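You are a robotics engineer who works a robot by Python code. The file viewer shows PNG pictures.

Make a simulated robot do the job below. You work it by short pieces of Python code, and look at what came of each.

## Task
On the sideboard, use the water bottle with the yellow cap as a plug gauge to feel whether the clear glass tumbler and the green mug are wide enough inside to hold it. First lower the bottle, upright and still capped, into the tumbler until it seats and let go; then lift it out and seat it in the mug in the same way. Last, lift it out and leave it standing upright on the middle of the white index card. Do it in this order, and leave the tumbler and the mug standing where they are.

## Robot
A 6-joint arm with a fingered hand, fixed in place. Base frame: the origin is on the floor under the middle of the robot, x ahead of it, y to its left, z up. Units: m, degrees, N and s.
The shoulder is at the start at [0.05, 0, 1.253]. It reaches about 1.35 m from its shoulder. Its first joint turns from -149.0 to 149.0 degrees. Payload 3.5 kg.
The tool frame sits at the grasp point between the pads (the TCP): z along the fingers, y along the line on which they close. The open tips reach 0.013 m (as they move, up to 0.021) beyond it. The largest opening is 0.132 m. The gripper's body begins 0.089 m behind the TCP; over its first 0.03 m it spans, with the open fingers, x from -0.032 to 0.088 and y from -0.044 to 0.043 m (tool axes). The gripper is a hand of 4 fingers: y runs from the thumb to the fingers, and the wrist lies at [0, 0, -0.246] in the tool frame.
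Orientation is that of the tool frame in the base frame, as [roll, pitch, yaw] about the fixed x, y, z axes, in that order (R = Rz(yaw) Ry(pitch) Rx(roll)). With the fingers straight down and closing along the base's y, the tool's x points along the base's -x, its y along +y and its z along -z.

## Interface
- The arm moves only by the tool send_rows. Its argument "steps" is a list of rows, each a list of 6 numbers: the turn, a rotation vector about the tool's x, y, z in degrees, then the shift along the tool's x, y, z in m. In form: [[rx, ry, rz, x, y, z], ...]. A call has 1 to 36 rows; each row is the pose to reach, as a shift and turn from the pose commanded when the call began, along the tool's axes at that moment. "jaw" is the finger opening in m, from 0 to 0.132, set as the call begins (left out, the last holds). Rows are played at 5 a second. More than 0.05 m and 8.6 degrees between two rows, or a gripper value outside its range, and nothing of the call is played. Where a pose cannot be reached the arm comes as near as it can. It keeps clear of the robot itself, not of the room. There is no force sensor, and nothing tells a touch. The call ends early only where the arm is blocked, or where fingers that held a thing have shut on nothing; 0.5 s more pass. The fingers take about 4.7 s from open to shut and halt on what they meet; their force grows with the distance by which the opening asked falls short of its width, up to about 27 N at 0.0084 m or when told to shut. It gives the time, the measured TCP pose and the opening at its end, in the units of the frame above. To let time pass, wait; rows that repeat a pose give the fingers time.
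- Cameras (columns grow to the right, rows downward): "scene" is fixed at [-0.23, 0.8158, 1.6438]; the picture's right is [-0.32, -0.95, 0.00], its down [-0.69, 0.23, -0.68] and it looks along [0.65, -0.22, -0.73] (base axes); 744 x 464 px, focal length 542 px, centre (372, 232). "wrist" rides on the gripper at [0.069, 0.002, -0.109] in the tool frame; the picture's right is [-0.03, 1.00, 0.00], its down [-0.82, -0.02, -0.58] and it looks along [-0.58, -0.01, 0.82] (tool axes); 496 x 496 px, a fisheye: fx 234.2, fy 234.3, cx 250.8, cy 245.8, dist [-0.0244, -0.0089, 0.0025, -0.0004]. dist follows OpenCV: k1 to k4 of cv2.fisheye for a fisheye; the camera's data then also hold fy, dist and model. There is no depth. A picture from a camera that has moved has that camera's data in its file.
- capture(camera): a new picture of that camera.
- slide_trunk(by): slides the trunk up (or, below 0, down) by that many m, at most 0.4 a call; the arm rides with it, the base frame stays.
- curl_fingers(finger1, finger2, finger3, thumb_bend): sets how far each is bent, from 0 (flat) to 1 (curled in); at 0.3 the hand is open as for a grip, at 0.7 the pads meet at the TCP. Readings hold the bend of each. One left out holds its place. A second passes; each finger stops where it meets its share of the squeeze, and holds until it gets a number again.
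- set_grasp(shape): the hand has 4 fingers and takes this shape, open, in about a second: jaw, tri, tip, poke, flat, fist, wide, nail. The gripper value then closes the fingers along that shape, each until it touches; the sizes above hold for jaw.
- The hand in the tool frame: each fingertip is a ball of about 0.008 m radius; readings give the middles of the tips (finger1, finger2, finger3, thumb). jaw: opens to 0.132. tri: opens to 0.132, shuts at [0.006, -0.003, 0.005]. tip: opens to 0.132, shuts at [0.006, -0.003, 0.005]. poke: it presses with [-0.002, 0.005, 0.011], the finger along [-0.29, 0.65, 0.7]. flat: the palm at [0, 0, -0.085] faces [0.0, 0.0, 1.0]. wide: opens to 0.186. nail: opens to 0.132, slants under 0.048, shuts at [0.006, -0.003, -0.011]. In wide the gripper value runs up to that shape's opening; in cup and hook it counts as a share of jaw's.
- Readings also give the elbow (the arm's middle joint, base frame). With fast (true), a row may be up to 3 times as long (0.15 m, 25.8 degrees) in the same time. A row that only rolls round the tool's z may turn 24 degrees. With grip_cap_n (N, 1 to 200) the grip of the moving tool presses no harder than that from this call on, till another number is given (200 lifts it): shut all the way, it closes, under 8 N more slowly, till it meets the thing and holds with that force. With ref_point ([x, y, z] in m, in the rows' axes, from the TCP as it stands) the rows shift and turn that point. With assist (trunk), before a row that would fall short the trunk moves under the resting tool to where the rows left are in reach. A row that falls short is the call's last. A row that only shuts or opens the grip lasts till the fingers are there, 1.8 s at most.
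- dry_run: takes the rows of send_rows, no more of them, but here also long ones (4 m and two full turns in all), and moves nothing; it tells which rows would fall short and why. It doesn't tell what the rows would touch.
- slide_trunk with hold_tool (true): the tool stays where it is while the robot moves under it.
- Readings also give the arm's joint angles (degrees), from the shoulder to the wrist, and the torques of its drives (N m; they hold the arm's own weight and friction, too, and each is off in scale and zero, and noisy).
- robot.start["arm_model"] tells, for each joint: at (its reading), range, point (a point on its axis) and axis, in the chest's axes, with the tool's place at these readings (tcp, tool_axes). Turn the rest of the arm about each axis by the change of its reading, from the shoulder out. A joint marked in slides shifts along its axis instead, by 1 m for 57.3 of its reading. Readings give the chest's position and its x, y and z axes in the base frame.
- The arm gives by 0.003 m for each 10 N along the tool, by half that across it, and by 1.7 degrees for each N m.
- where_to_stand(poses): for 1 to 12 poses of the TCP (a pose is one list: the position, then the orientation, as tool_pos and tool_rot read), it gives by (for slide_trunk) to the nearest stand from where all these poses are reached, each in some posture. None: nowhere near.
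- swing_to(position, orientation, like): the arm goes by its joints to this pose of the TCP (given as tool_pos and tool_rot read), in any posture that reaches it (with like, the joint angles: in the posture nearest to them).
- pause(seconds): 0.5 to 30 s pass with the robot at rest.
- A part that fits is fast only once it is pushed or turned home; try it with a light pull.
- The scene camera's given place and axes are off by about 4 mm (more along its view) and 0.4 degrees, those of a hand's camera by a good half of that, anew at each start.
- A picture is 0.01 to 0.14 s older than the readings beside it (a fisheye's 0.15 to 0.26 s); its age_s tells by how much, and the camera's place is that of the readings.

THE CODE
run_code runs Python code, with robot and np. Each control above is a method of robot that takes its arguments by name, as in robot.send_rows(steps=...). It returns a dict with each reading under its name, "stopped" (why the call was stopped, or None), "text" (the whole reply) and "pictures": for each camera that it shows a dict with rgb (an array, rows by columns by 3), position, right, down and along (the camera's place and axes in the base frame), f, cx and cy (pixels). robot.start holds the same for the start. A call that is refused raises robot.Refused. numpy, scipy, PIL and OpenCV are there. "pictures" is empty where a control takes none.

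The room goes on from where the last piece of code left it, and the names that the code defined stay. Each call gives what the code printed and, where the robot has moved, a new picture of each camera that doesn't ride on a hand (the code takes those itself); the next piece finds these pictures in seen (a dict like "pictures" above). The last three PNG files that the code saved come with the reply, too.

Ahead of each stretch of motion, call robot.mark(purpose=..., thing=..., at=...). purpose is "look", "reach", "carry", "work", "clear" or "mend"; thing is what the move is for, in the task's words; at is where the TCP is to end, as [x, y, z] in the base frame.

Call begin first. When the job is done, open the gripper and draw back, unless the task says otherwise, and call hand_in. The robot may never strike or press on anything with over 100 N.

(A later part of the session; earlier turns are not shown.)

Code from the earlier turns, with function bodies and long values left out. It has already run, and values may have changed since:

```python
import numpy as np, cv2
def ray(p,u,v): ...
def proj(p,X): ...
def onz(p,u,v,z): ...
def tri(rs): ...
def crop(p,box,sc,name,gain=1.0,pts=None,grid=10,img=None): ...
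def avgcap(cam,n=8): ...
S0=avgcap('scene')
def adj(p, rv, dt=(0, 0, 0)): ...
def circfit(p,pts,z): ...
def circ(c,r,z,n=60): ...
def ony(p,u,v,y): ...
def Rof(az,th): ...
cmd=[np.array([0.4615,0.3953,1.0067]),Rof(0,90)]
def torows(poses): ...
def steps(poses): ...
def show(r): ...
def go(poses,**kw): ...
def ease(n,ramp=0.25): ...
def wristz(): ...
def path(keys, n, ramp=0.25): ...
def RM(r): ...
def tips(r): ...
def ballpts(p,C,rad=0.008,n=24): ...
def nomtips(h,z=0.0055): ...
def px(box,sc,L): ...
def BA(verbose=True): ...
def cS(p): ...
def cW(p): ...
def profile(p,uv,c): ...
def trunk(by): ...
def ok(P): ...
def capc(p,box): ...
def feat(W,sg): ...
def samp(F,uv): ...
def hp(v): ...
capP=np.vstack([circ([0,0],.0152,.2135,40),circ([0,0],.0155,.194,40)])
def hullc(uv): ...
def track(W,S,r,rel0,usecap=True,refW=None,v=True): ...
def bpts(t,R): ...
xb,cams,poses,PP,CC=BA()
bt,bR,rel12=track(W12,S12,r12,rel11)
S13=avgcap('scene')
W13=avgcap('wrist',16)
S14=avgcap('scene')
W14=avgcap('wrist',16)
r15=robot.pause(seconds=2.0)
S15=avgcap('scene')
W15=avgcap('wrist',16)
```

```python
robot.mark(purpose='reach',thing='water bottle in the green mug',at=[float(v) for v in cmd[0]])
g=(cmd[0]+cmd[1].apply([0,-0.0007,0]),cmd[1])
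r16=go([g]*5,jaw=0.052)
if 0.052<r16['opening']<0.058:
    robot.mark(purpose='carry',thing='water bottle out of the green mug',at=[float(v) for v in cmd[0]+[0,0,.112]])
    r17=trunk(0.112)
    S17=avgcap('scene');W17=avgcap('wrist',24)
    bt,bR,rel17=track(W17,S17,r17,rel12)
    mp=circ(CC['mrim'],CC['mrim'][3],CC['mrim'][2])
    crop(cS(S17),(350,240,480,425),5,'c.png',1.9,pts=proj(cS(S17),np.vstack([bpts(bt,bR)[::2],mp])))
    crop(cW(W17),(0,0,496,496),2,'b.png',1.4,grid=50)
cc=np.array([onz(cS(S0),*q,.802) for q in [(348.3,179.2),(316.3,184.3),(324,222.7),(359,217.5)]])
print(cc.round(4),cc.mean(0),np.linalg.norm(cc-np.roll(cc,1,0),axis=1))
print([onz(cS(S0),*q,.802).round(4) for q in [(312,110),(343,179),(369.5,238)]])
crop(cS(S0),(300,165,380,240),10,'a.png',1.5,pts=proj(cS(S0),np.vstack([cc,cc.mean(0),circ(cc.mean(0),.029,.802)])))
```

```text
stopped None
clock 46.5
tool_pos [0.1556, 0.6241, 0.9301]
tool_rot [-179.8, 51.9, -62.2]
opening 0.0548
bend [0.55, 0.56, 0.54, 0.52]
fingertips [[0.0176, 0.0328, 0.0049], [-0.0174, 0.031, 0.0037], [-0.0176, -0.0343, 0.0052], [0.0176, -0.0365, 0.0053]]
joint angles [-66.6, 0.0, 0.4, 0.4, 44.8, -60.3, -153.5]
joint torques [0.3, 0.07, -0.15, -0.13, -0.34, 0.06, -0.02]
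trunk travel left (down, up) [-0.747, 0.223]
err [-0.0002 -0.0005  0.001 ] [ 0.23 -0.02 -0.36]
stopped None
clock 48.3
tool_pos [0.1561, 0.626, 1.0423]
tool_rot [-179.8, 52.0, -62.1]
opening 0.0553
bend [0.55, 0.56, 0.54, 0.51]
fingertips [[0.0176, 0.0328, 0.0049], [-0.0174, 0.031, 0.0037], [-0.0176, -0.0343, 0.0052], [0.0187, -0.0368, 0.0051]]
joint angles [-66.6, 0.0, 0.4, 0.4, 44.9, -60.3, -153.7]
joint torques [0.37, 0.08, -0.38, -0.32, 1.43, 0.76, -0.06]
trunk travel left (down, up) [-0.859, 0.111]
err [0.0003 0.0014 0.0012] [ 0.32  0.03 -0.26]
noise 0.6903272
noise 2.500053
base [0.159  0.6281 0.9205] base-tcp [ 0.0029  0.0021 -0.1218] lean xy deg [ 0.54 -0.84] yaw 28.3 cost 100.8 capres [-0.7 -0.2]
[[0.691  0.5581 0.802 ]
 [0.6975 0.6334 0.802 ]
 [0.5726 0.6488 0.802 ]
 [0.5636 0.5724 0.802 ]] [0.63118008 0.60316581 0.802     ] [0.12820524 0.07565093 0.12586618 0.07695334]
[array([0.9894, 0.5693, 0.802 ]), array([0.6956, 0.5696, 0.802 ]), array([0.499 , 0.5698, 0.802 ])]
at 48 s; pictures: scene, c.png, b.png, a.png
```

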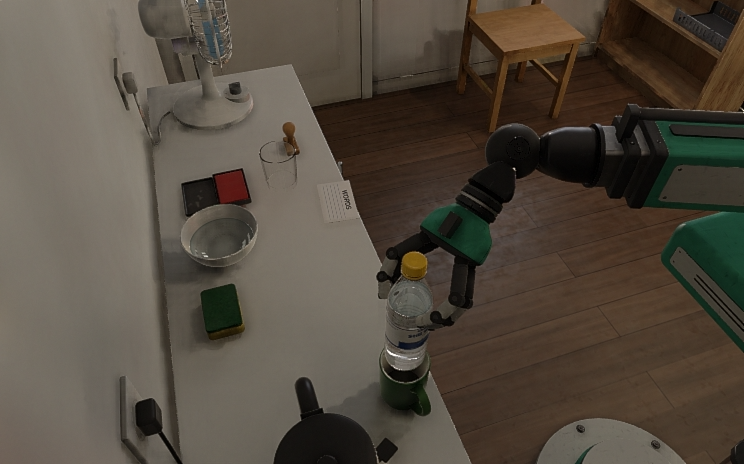

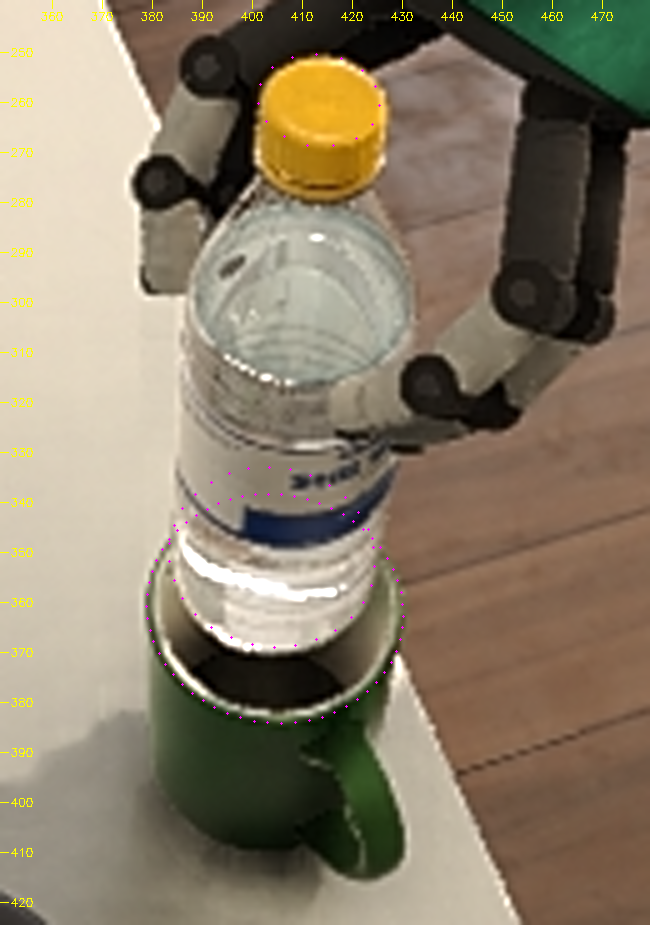

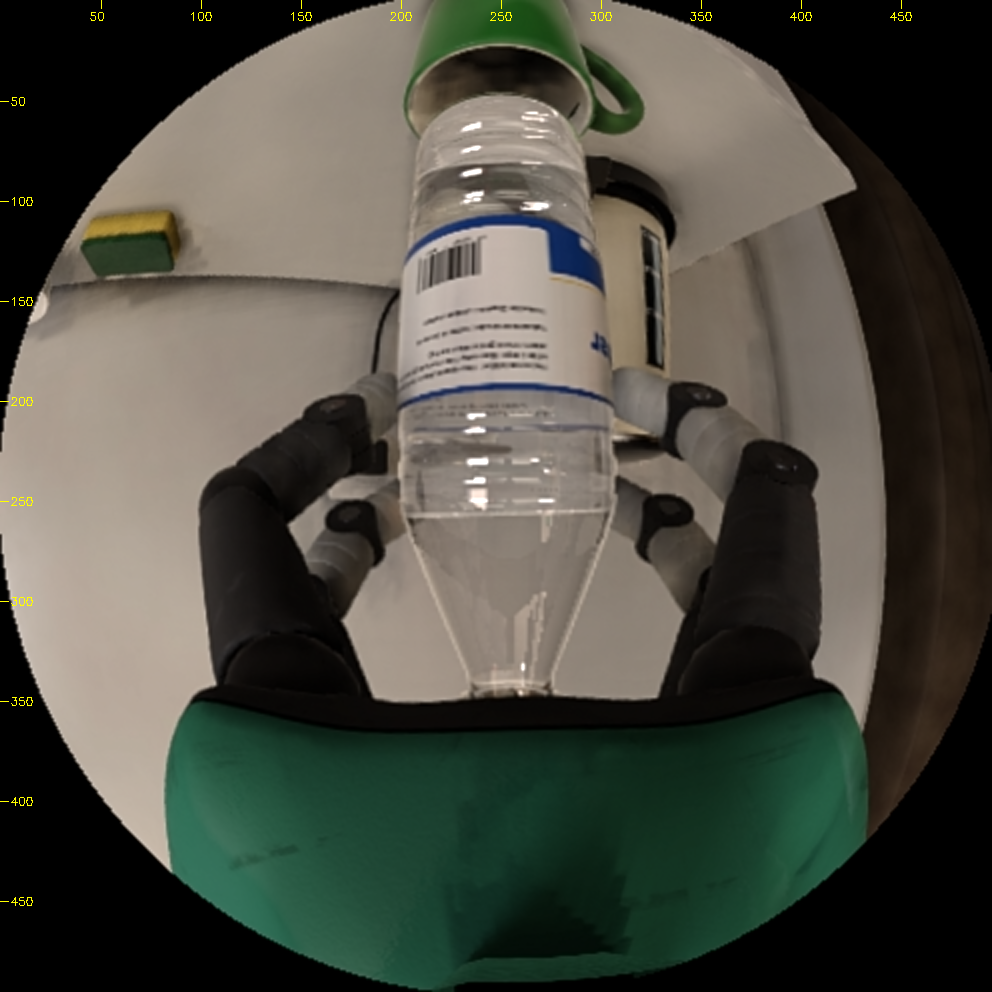

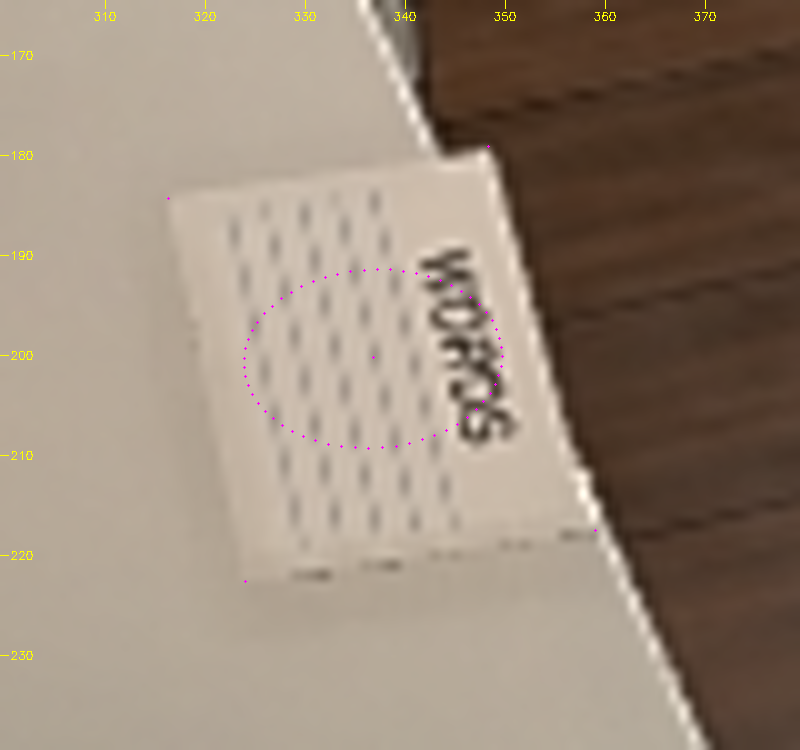

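```python
R_=Rof(90,39.2);off=R_.apply(rel17[0]);print(off)
Cc=np.array([0.6315,0.6038]);e=Cc-off[:2]
P=path([[*cmd[0][:2],118,38.3],[*e,90,39.2]],19,0.3)
if ok(P):
    robot.mark(purpose='carry',thing='water bottle onto the middle of the white index card',at=[float(e[0]),float(e[1]),0.924])
    r=go(P)
    r18=trunk(0.932-cmd[0][2])
    S18=avgcap('scene');W18=avgcap('wrist',24)
    bt,bR,rel18=track(W18,S18,r18,rel17)
    crop(cS(S18),(295,95,395,240),7,'c.png',1.6,pts=proj(cS(S18),np.vstack([bpts(bt,bR)[::2]])))
    crop(cW(W18),(140,0,370,130),5,'a.png',1.4,pts=proj(cW(W18),np.vstack([bpts(bt,bR),cc])))
```

```text
[ 0.00328935 -0.00199745 -0.12181775]
(np.float64(0.03550417100052516), np.float64(2.103852646838215)) every row is in reach
stopped None
clock 52.6
tool_pos [0.6284, 0.6065, 1.0389]
tool_rot [179.7, 50.8, -90.1]
opening 0.0553
bend [0.55, 0.56, 0.54, 0.51]
fingertips [[0.0176, 0.0328, 0.0049], [-0.0174, 0.031, 0.0037], [-0.0176, -0.0343, 0.0052], [0.0187, -0.0368, 0.0051]]
joint angles [-35.6, 0.0, 6.7, 6.7, 44.9, -63.4, -155.6]
joint torques [-0.46, 0.08, -0.01, 0.01, 1.27, 0.69, 0.03]
trunk travel left (down, up) [-0.859, 0.111]
err [0.0002 0.0007 0.0008] [0.   0.19 0.13]
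stopped None
clock 54.4
tool_pos [0.6273, 0.6052, 0.9338]
tool_rot [179.7, 50.8, -90.1]
opening 0.0547
bend [0.55, 0.56, 0.54, 0.52]
fingertips [[0.0176, 0.0328, 0.0049], [-0.0187, 0.0307, 0.0046], [-0.0176, -0.0343, 0.0052], [0.0187, -0.0368, 0.0051]]
joint angles [-35.6, 0.0, 6.7, 6.7, 44.9, -63.4, -155.5]
joint torques [-0.41, 0.06, 0.08, 0.29, 1.31, 0.7, 0.04]
trunk travel left (down, up) [-0.753, 0.217]
err [-0.0009 -0.0006  0.0018] [0.   0.19 0.13]
noise 0.69017744
noise 2.9627938
base [0.6324 0.6057 0.8111] base-tcp [ 0.0051  0.0005 -0.1227] lean xy deg [ 0.15 -0.96] yaw 0.4 cost 90.1 capres [-0.7  4. ]
at 54 s; pictures: scene, c.png, a.png
```

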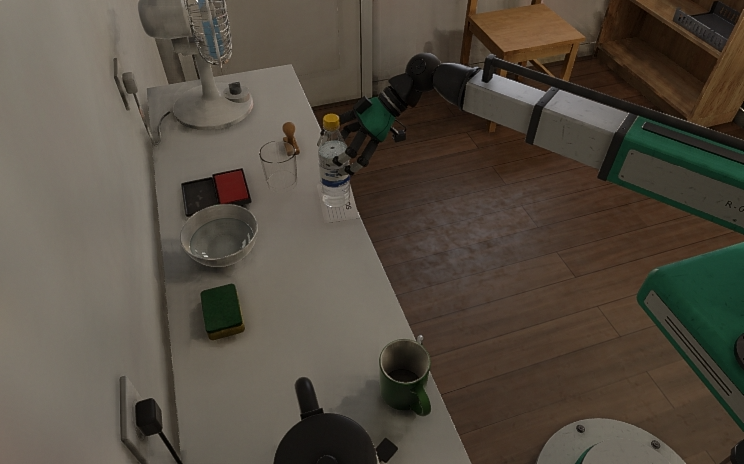

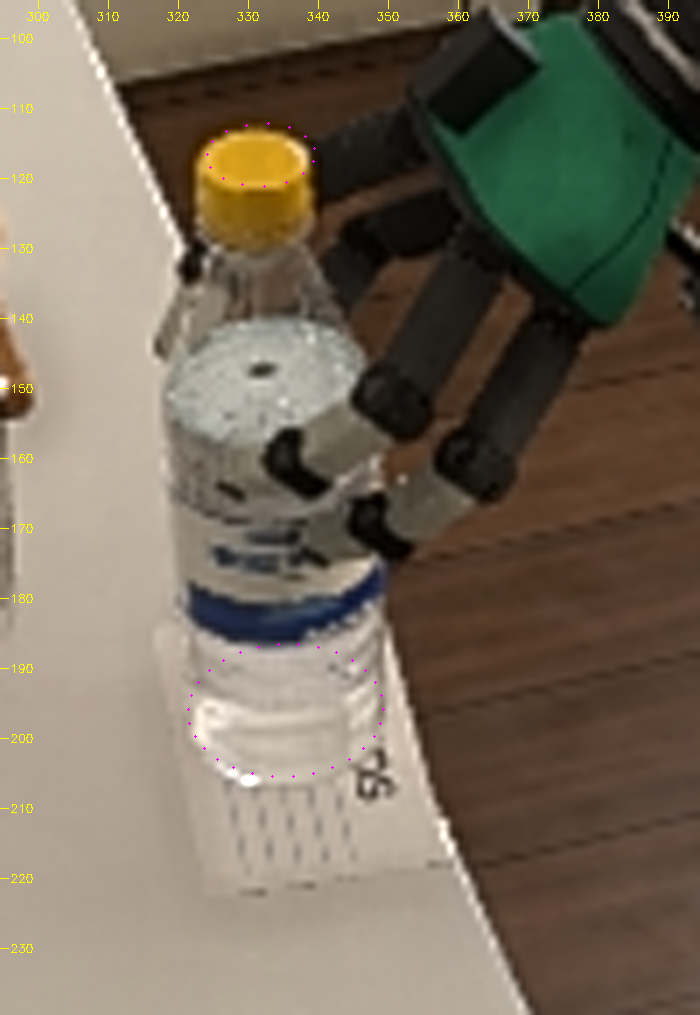

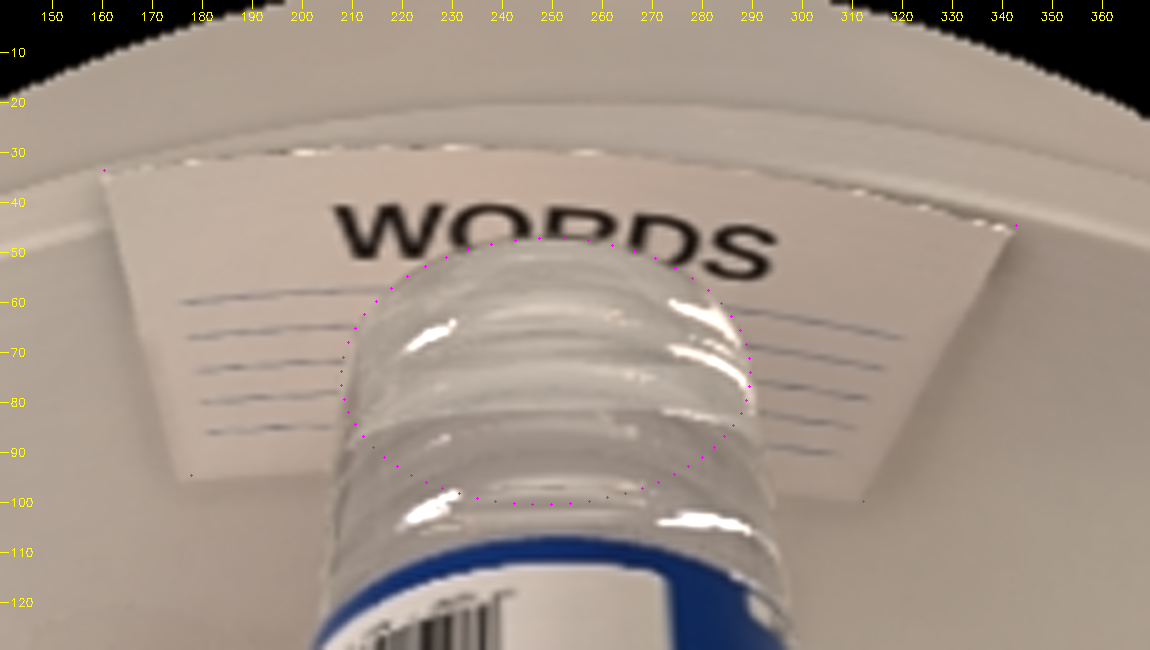

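```python
r19=trunk(-0.008)
W19=avgcap('wrist',16)
crop(cW(W19),(140,0,370,210),4,'a.png',1.4)
```

```text
stopped None
clock 55.2
tool_pos [0.6276, 0.6055, 0.9255]
tool_rot [179.7, 50.9, -90.1]
opening 0.0552
bend [0.55, 0.56, 0.54, 0.52]
fingertips [[0.0176, 0.0328, 0.0049], [-0.0188, 0.0312, 0.0034], [-0.0176, -0.0343, 0.0052], [0.0175, -0.0368, 0.0049]]
joint angles [-35.6, 0.0, 6.6, 6.6, 45.0, -63.3, -155.6]
joint torques [0.42, 0.08, -0.18, -0.19, 0.28, 0.15, -0.01]
trunk travel left (down, up) [-0.745, 0.225]
err [-0.0006 -0.0003  0.0015] [0.1  0.19 0.13]
noise 2.4990044
at 55 s; pictures: scene, a.png
```

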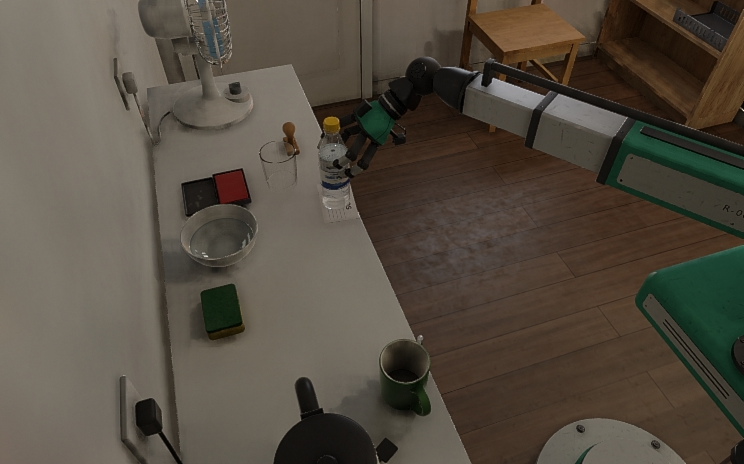

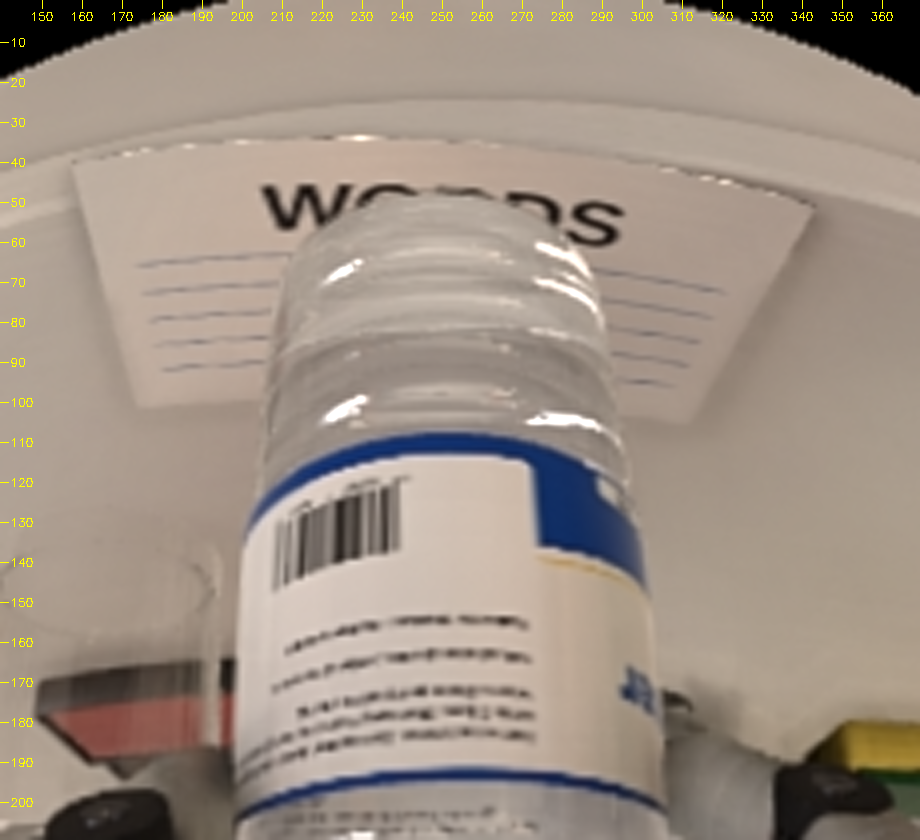

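```python
x,y=cmd[0][:2]
P=[tuple(cmd)]*7+path([[x,y,90,39.2],[x,y-0.07,90,39.2],[x-0.02,y-0.18,80,39.2]],10,0.35)
if ok(P):
    robot.mark(purpose='clear',thing='water bottle standing on the white index card',at=[float(v) for v in P[-1][0]])
    r20=go(P,jaw=0.125)
    S20=avgcap('scene');W20=avgcap('wrist',24)
    t0=np.array([.632,.605,.802])
    bt,bR,_=track(W20,S20,r20,(RM(r20).inv().apply(t0-r20['tool_pos']),RM(r20).inv()),False)
    crop(cW(W20),(0,0,496,496),2,'a.png',1.4,grid=50,pts=proj(cW(W20),np.vstack([cc,circ(cc.mean(0),.03,.805,30)])))
    crop(cS(S20),(245,100,385,240),7,'b.png',1.6,pts=proj(cS(S20),np.vstack([cc,circ(cc.mean(0),.03,.805,30),circ(cc.mean(0),.015,1.0165,20),circ(CC['trim'],CC['trim'][3],CC['trim'][2],30)])))
    d=np.abs(S20['rgb']*S0['rgb'][250:350,260:340].mean()/S20['rgb'][250:350,260:340].mean()-S0['rgb'])
    crop(S20,(80,0,500,464),2,'c.png',5,img=d,grid=50)
```

```text
(np.float64(0.028315164701088524), np.float64(2.8857212823575646)) every row is in reach
stopped None
clock 60.5
tool_pos [0.6064, 0.4248, 0.9253]
tool_rot [-179.9, 51.0, -100.0]
opening 0.1242
bend [0.32, 0.32, 0.32, 0.32]
fingertips [[0.0181, 0.0711, 0.0054], [-0.0191, 0.071, 0.0056], [-0.0179, -0.0719, 0.0054], [0.0187, -0.0696, 0.0057]]
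joint angles [-24.3, 0.0, 2.7, 2.7, 45.5, -63.9, -156.7]
joint torques [-0.37, 0.06, 0.4, 0.43, 0.62, 0.44, 0.03]
trunk travel left (down, up) [-0.745, 0.225]
err [-0.0018 -0.001   0.0013] [ 0.19 -0.1  -0.08]
noise 0.6900132
noise 3.4087834
base [0.6286 0.5997 0.8027] base-tcp [ 0.0222  0.1749 -0.1226] lean xy deg [0.42 0.69] yaw 2.4 cost 210.9 capres
at 61 s; pictures: scene, a.png, b.png, c.png
```

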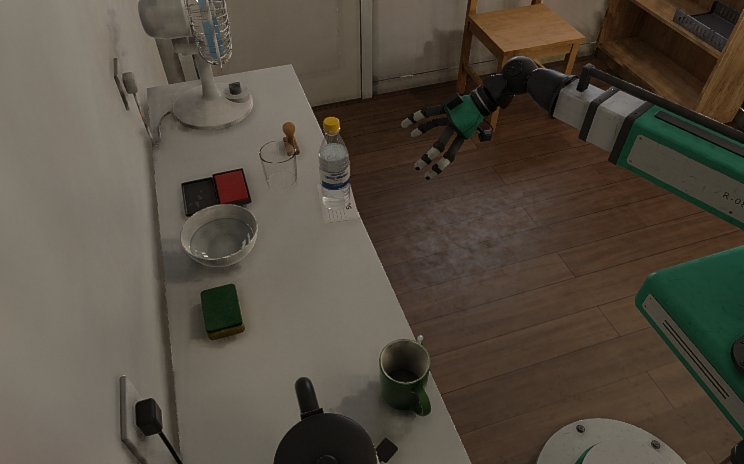

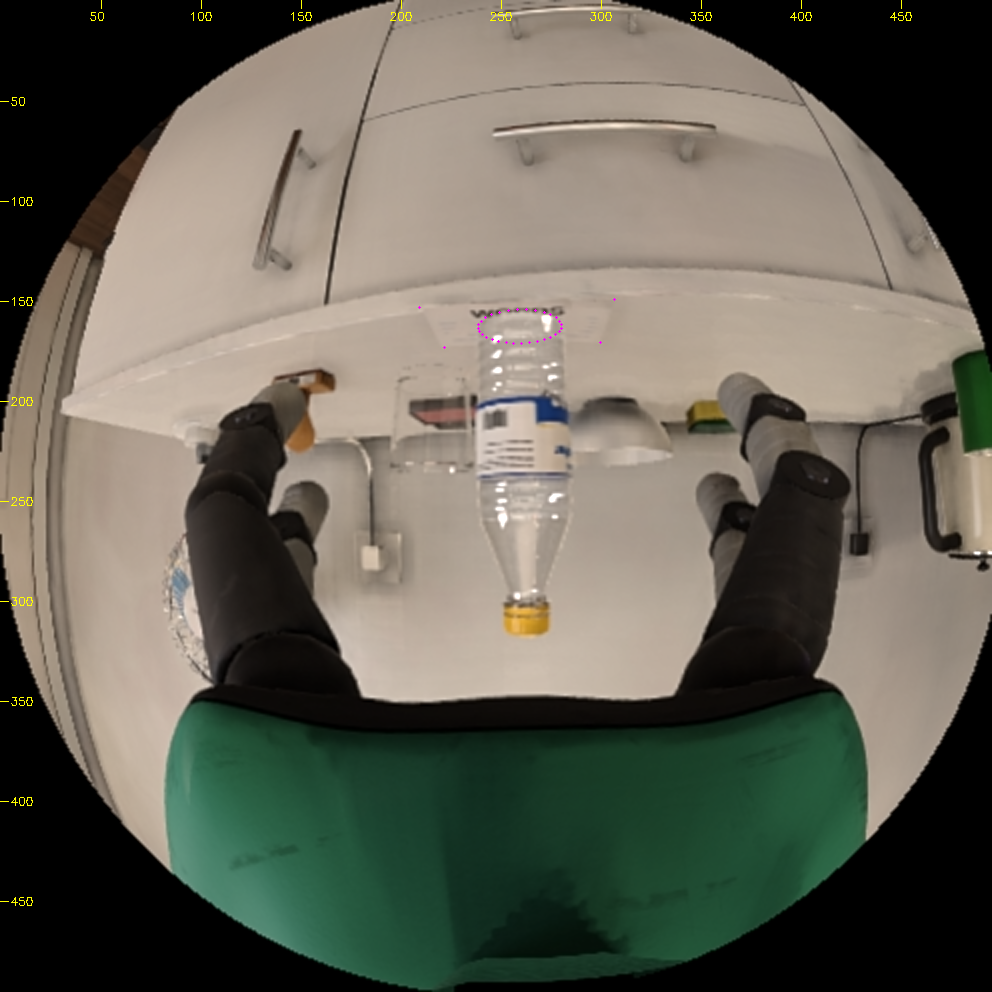

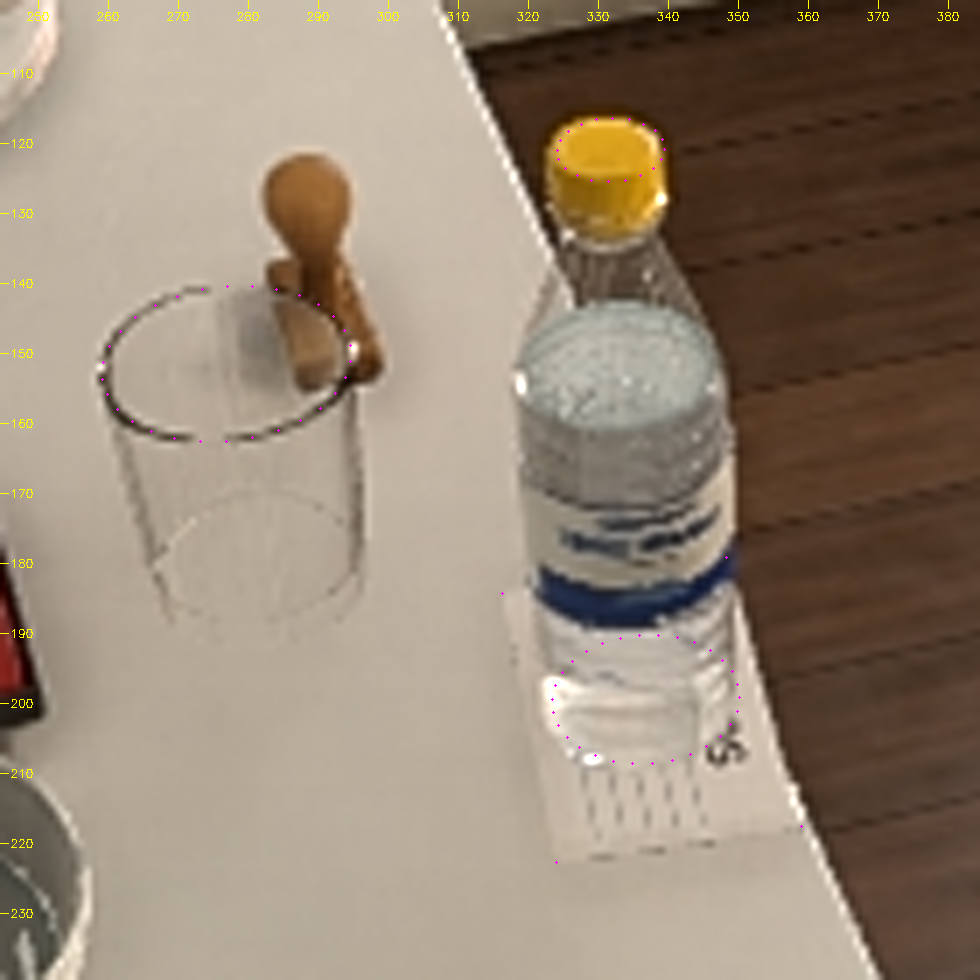

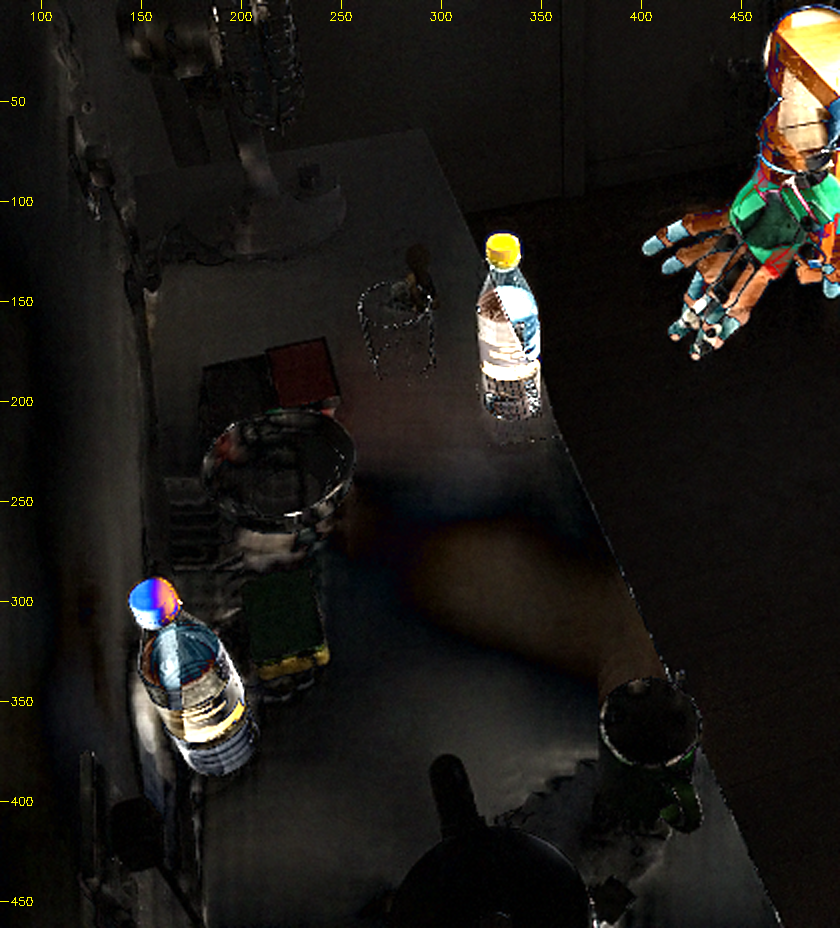

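Request:
hand_in()

```text
Handed in.
```

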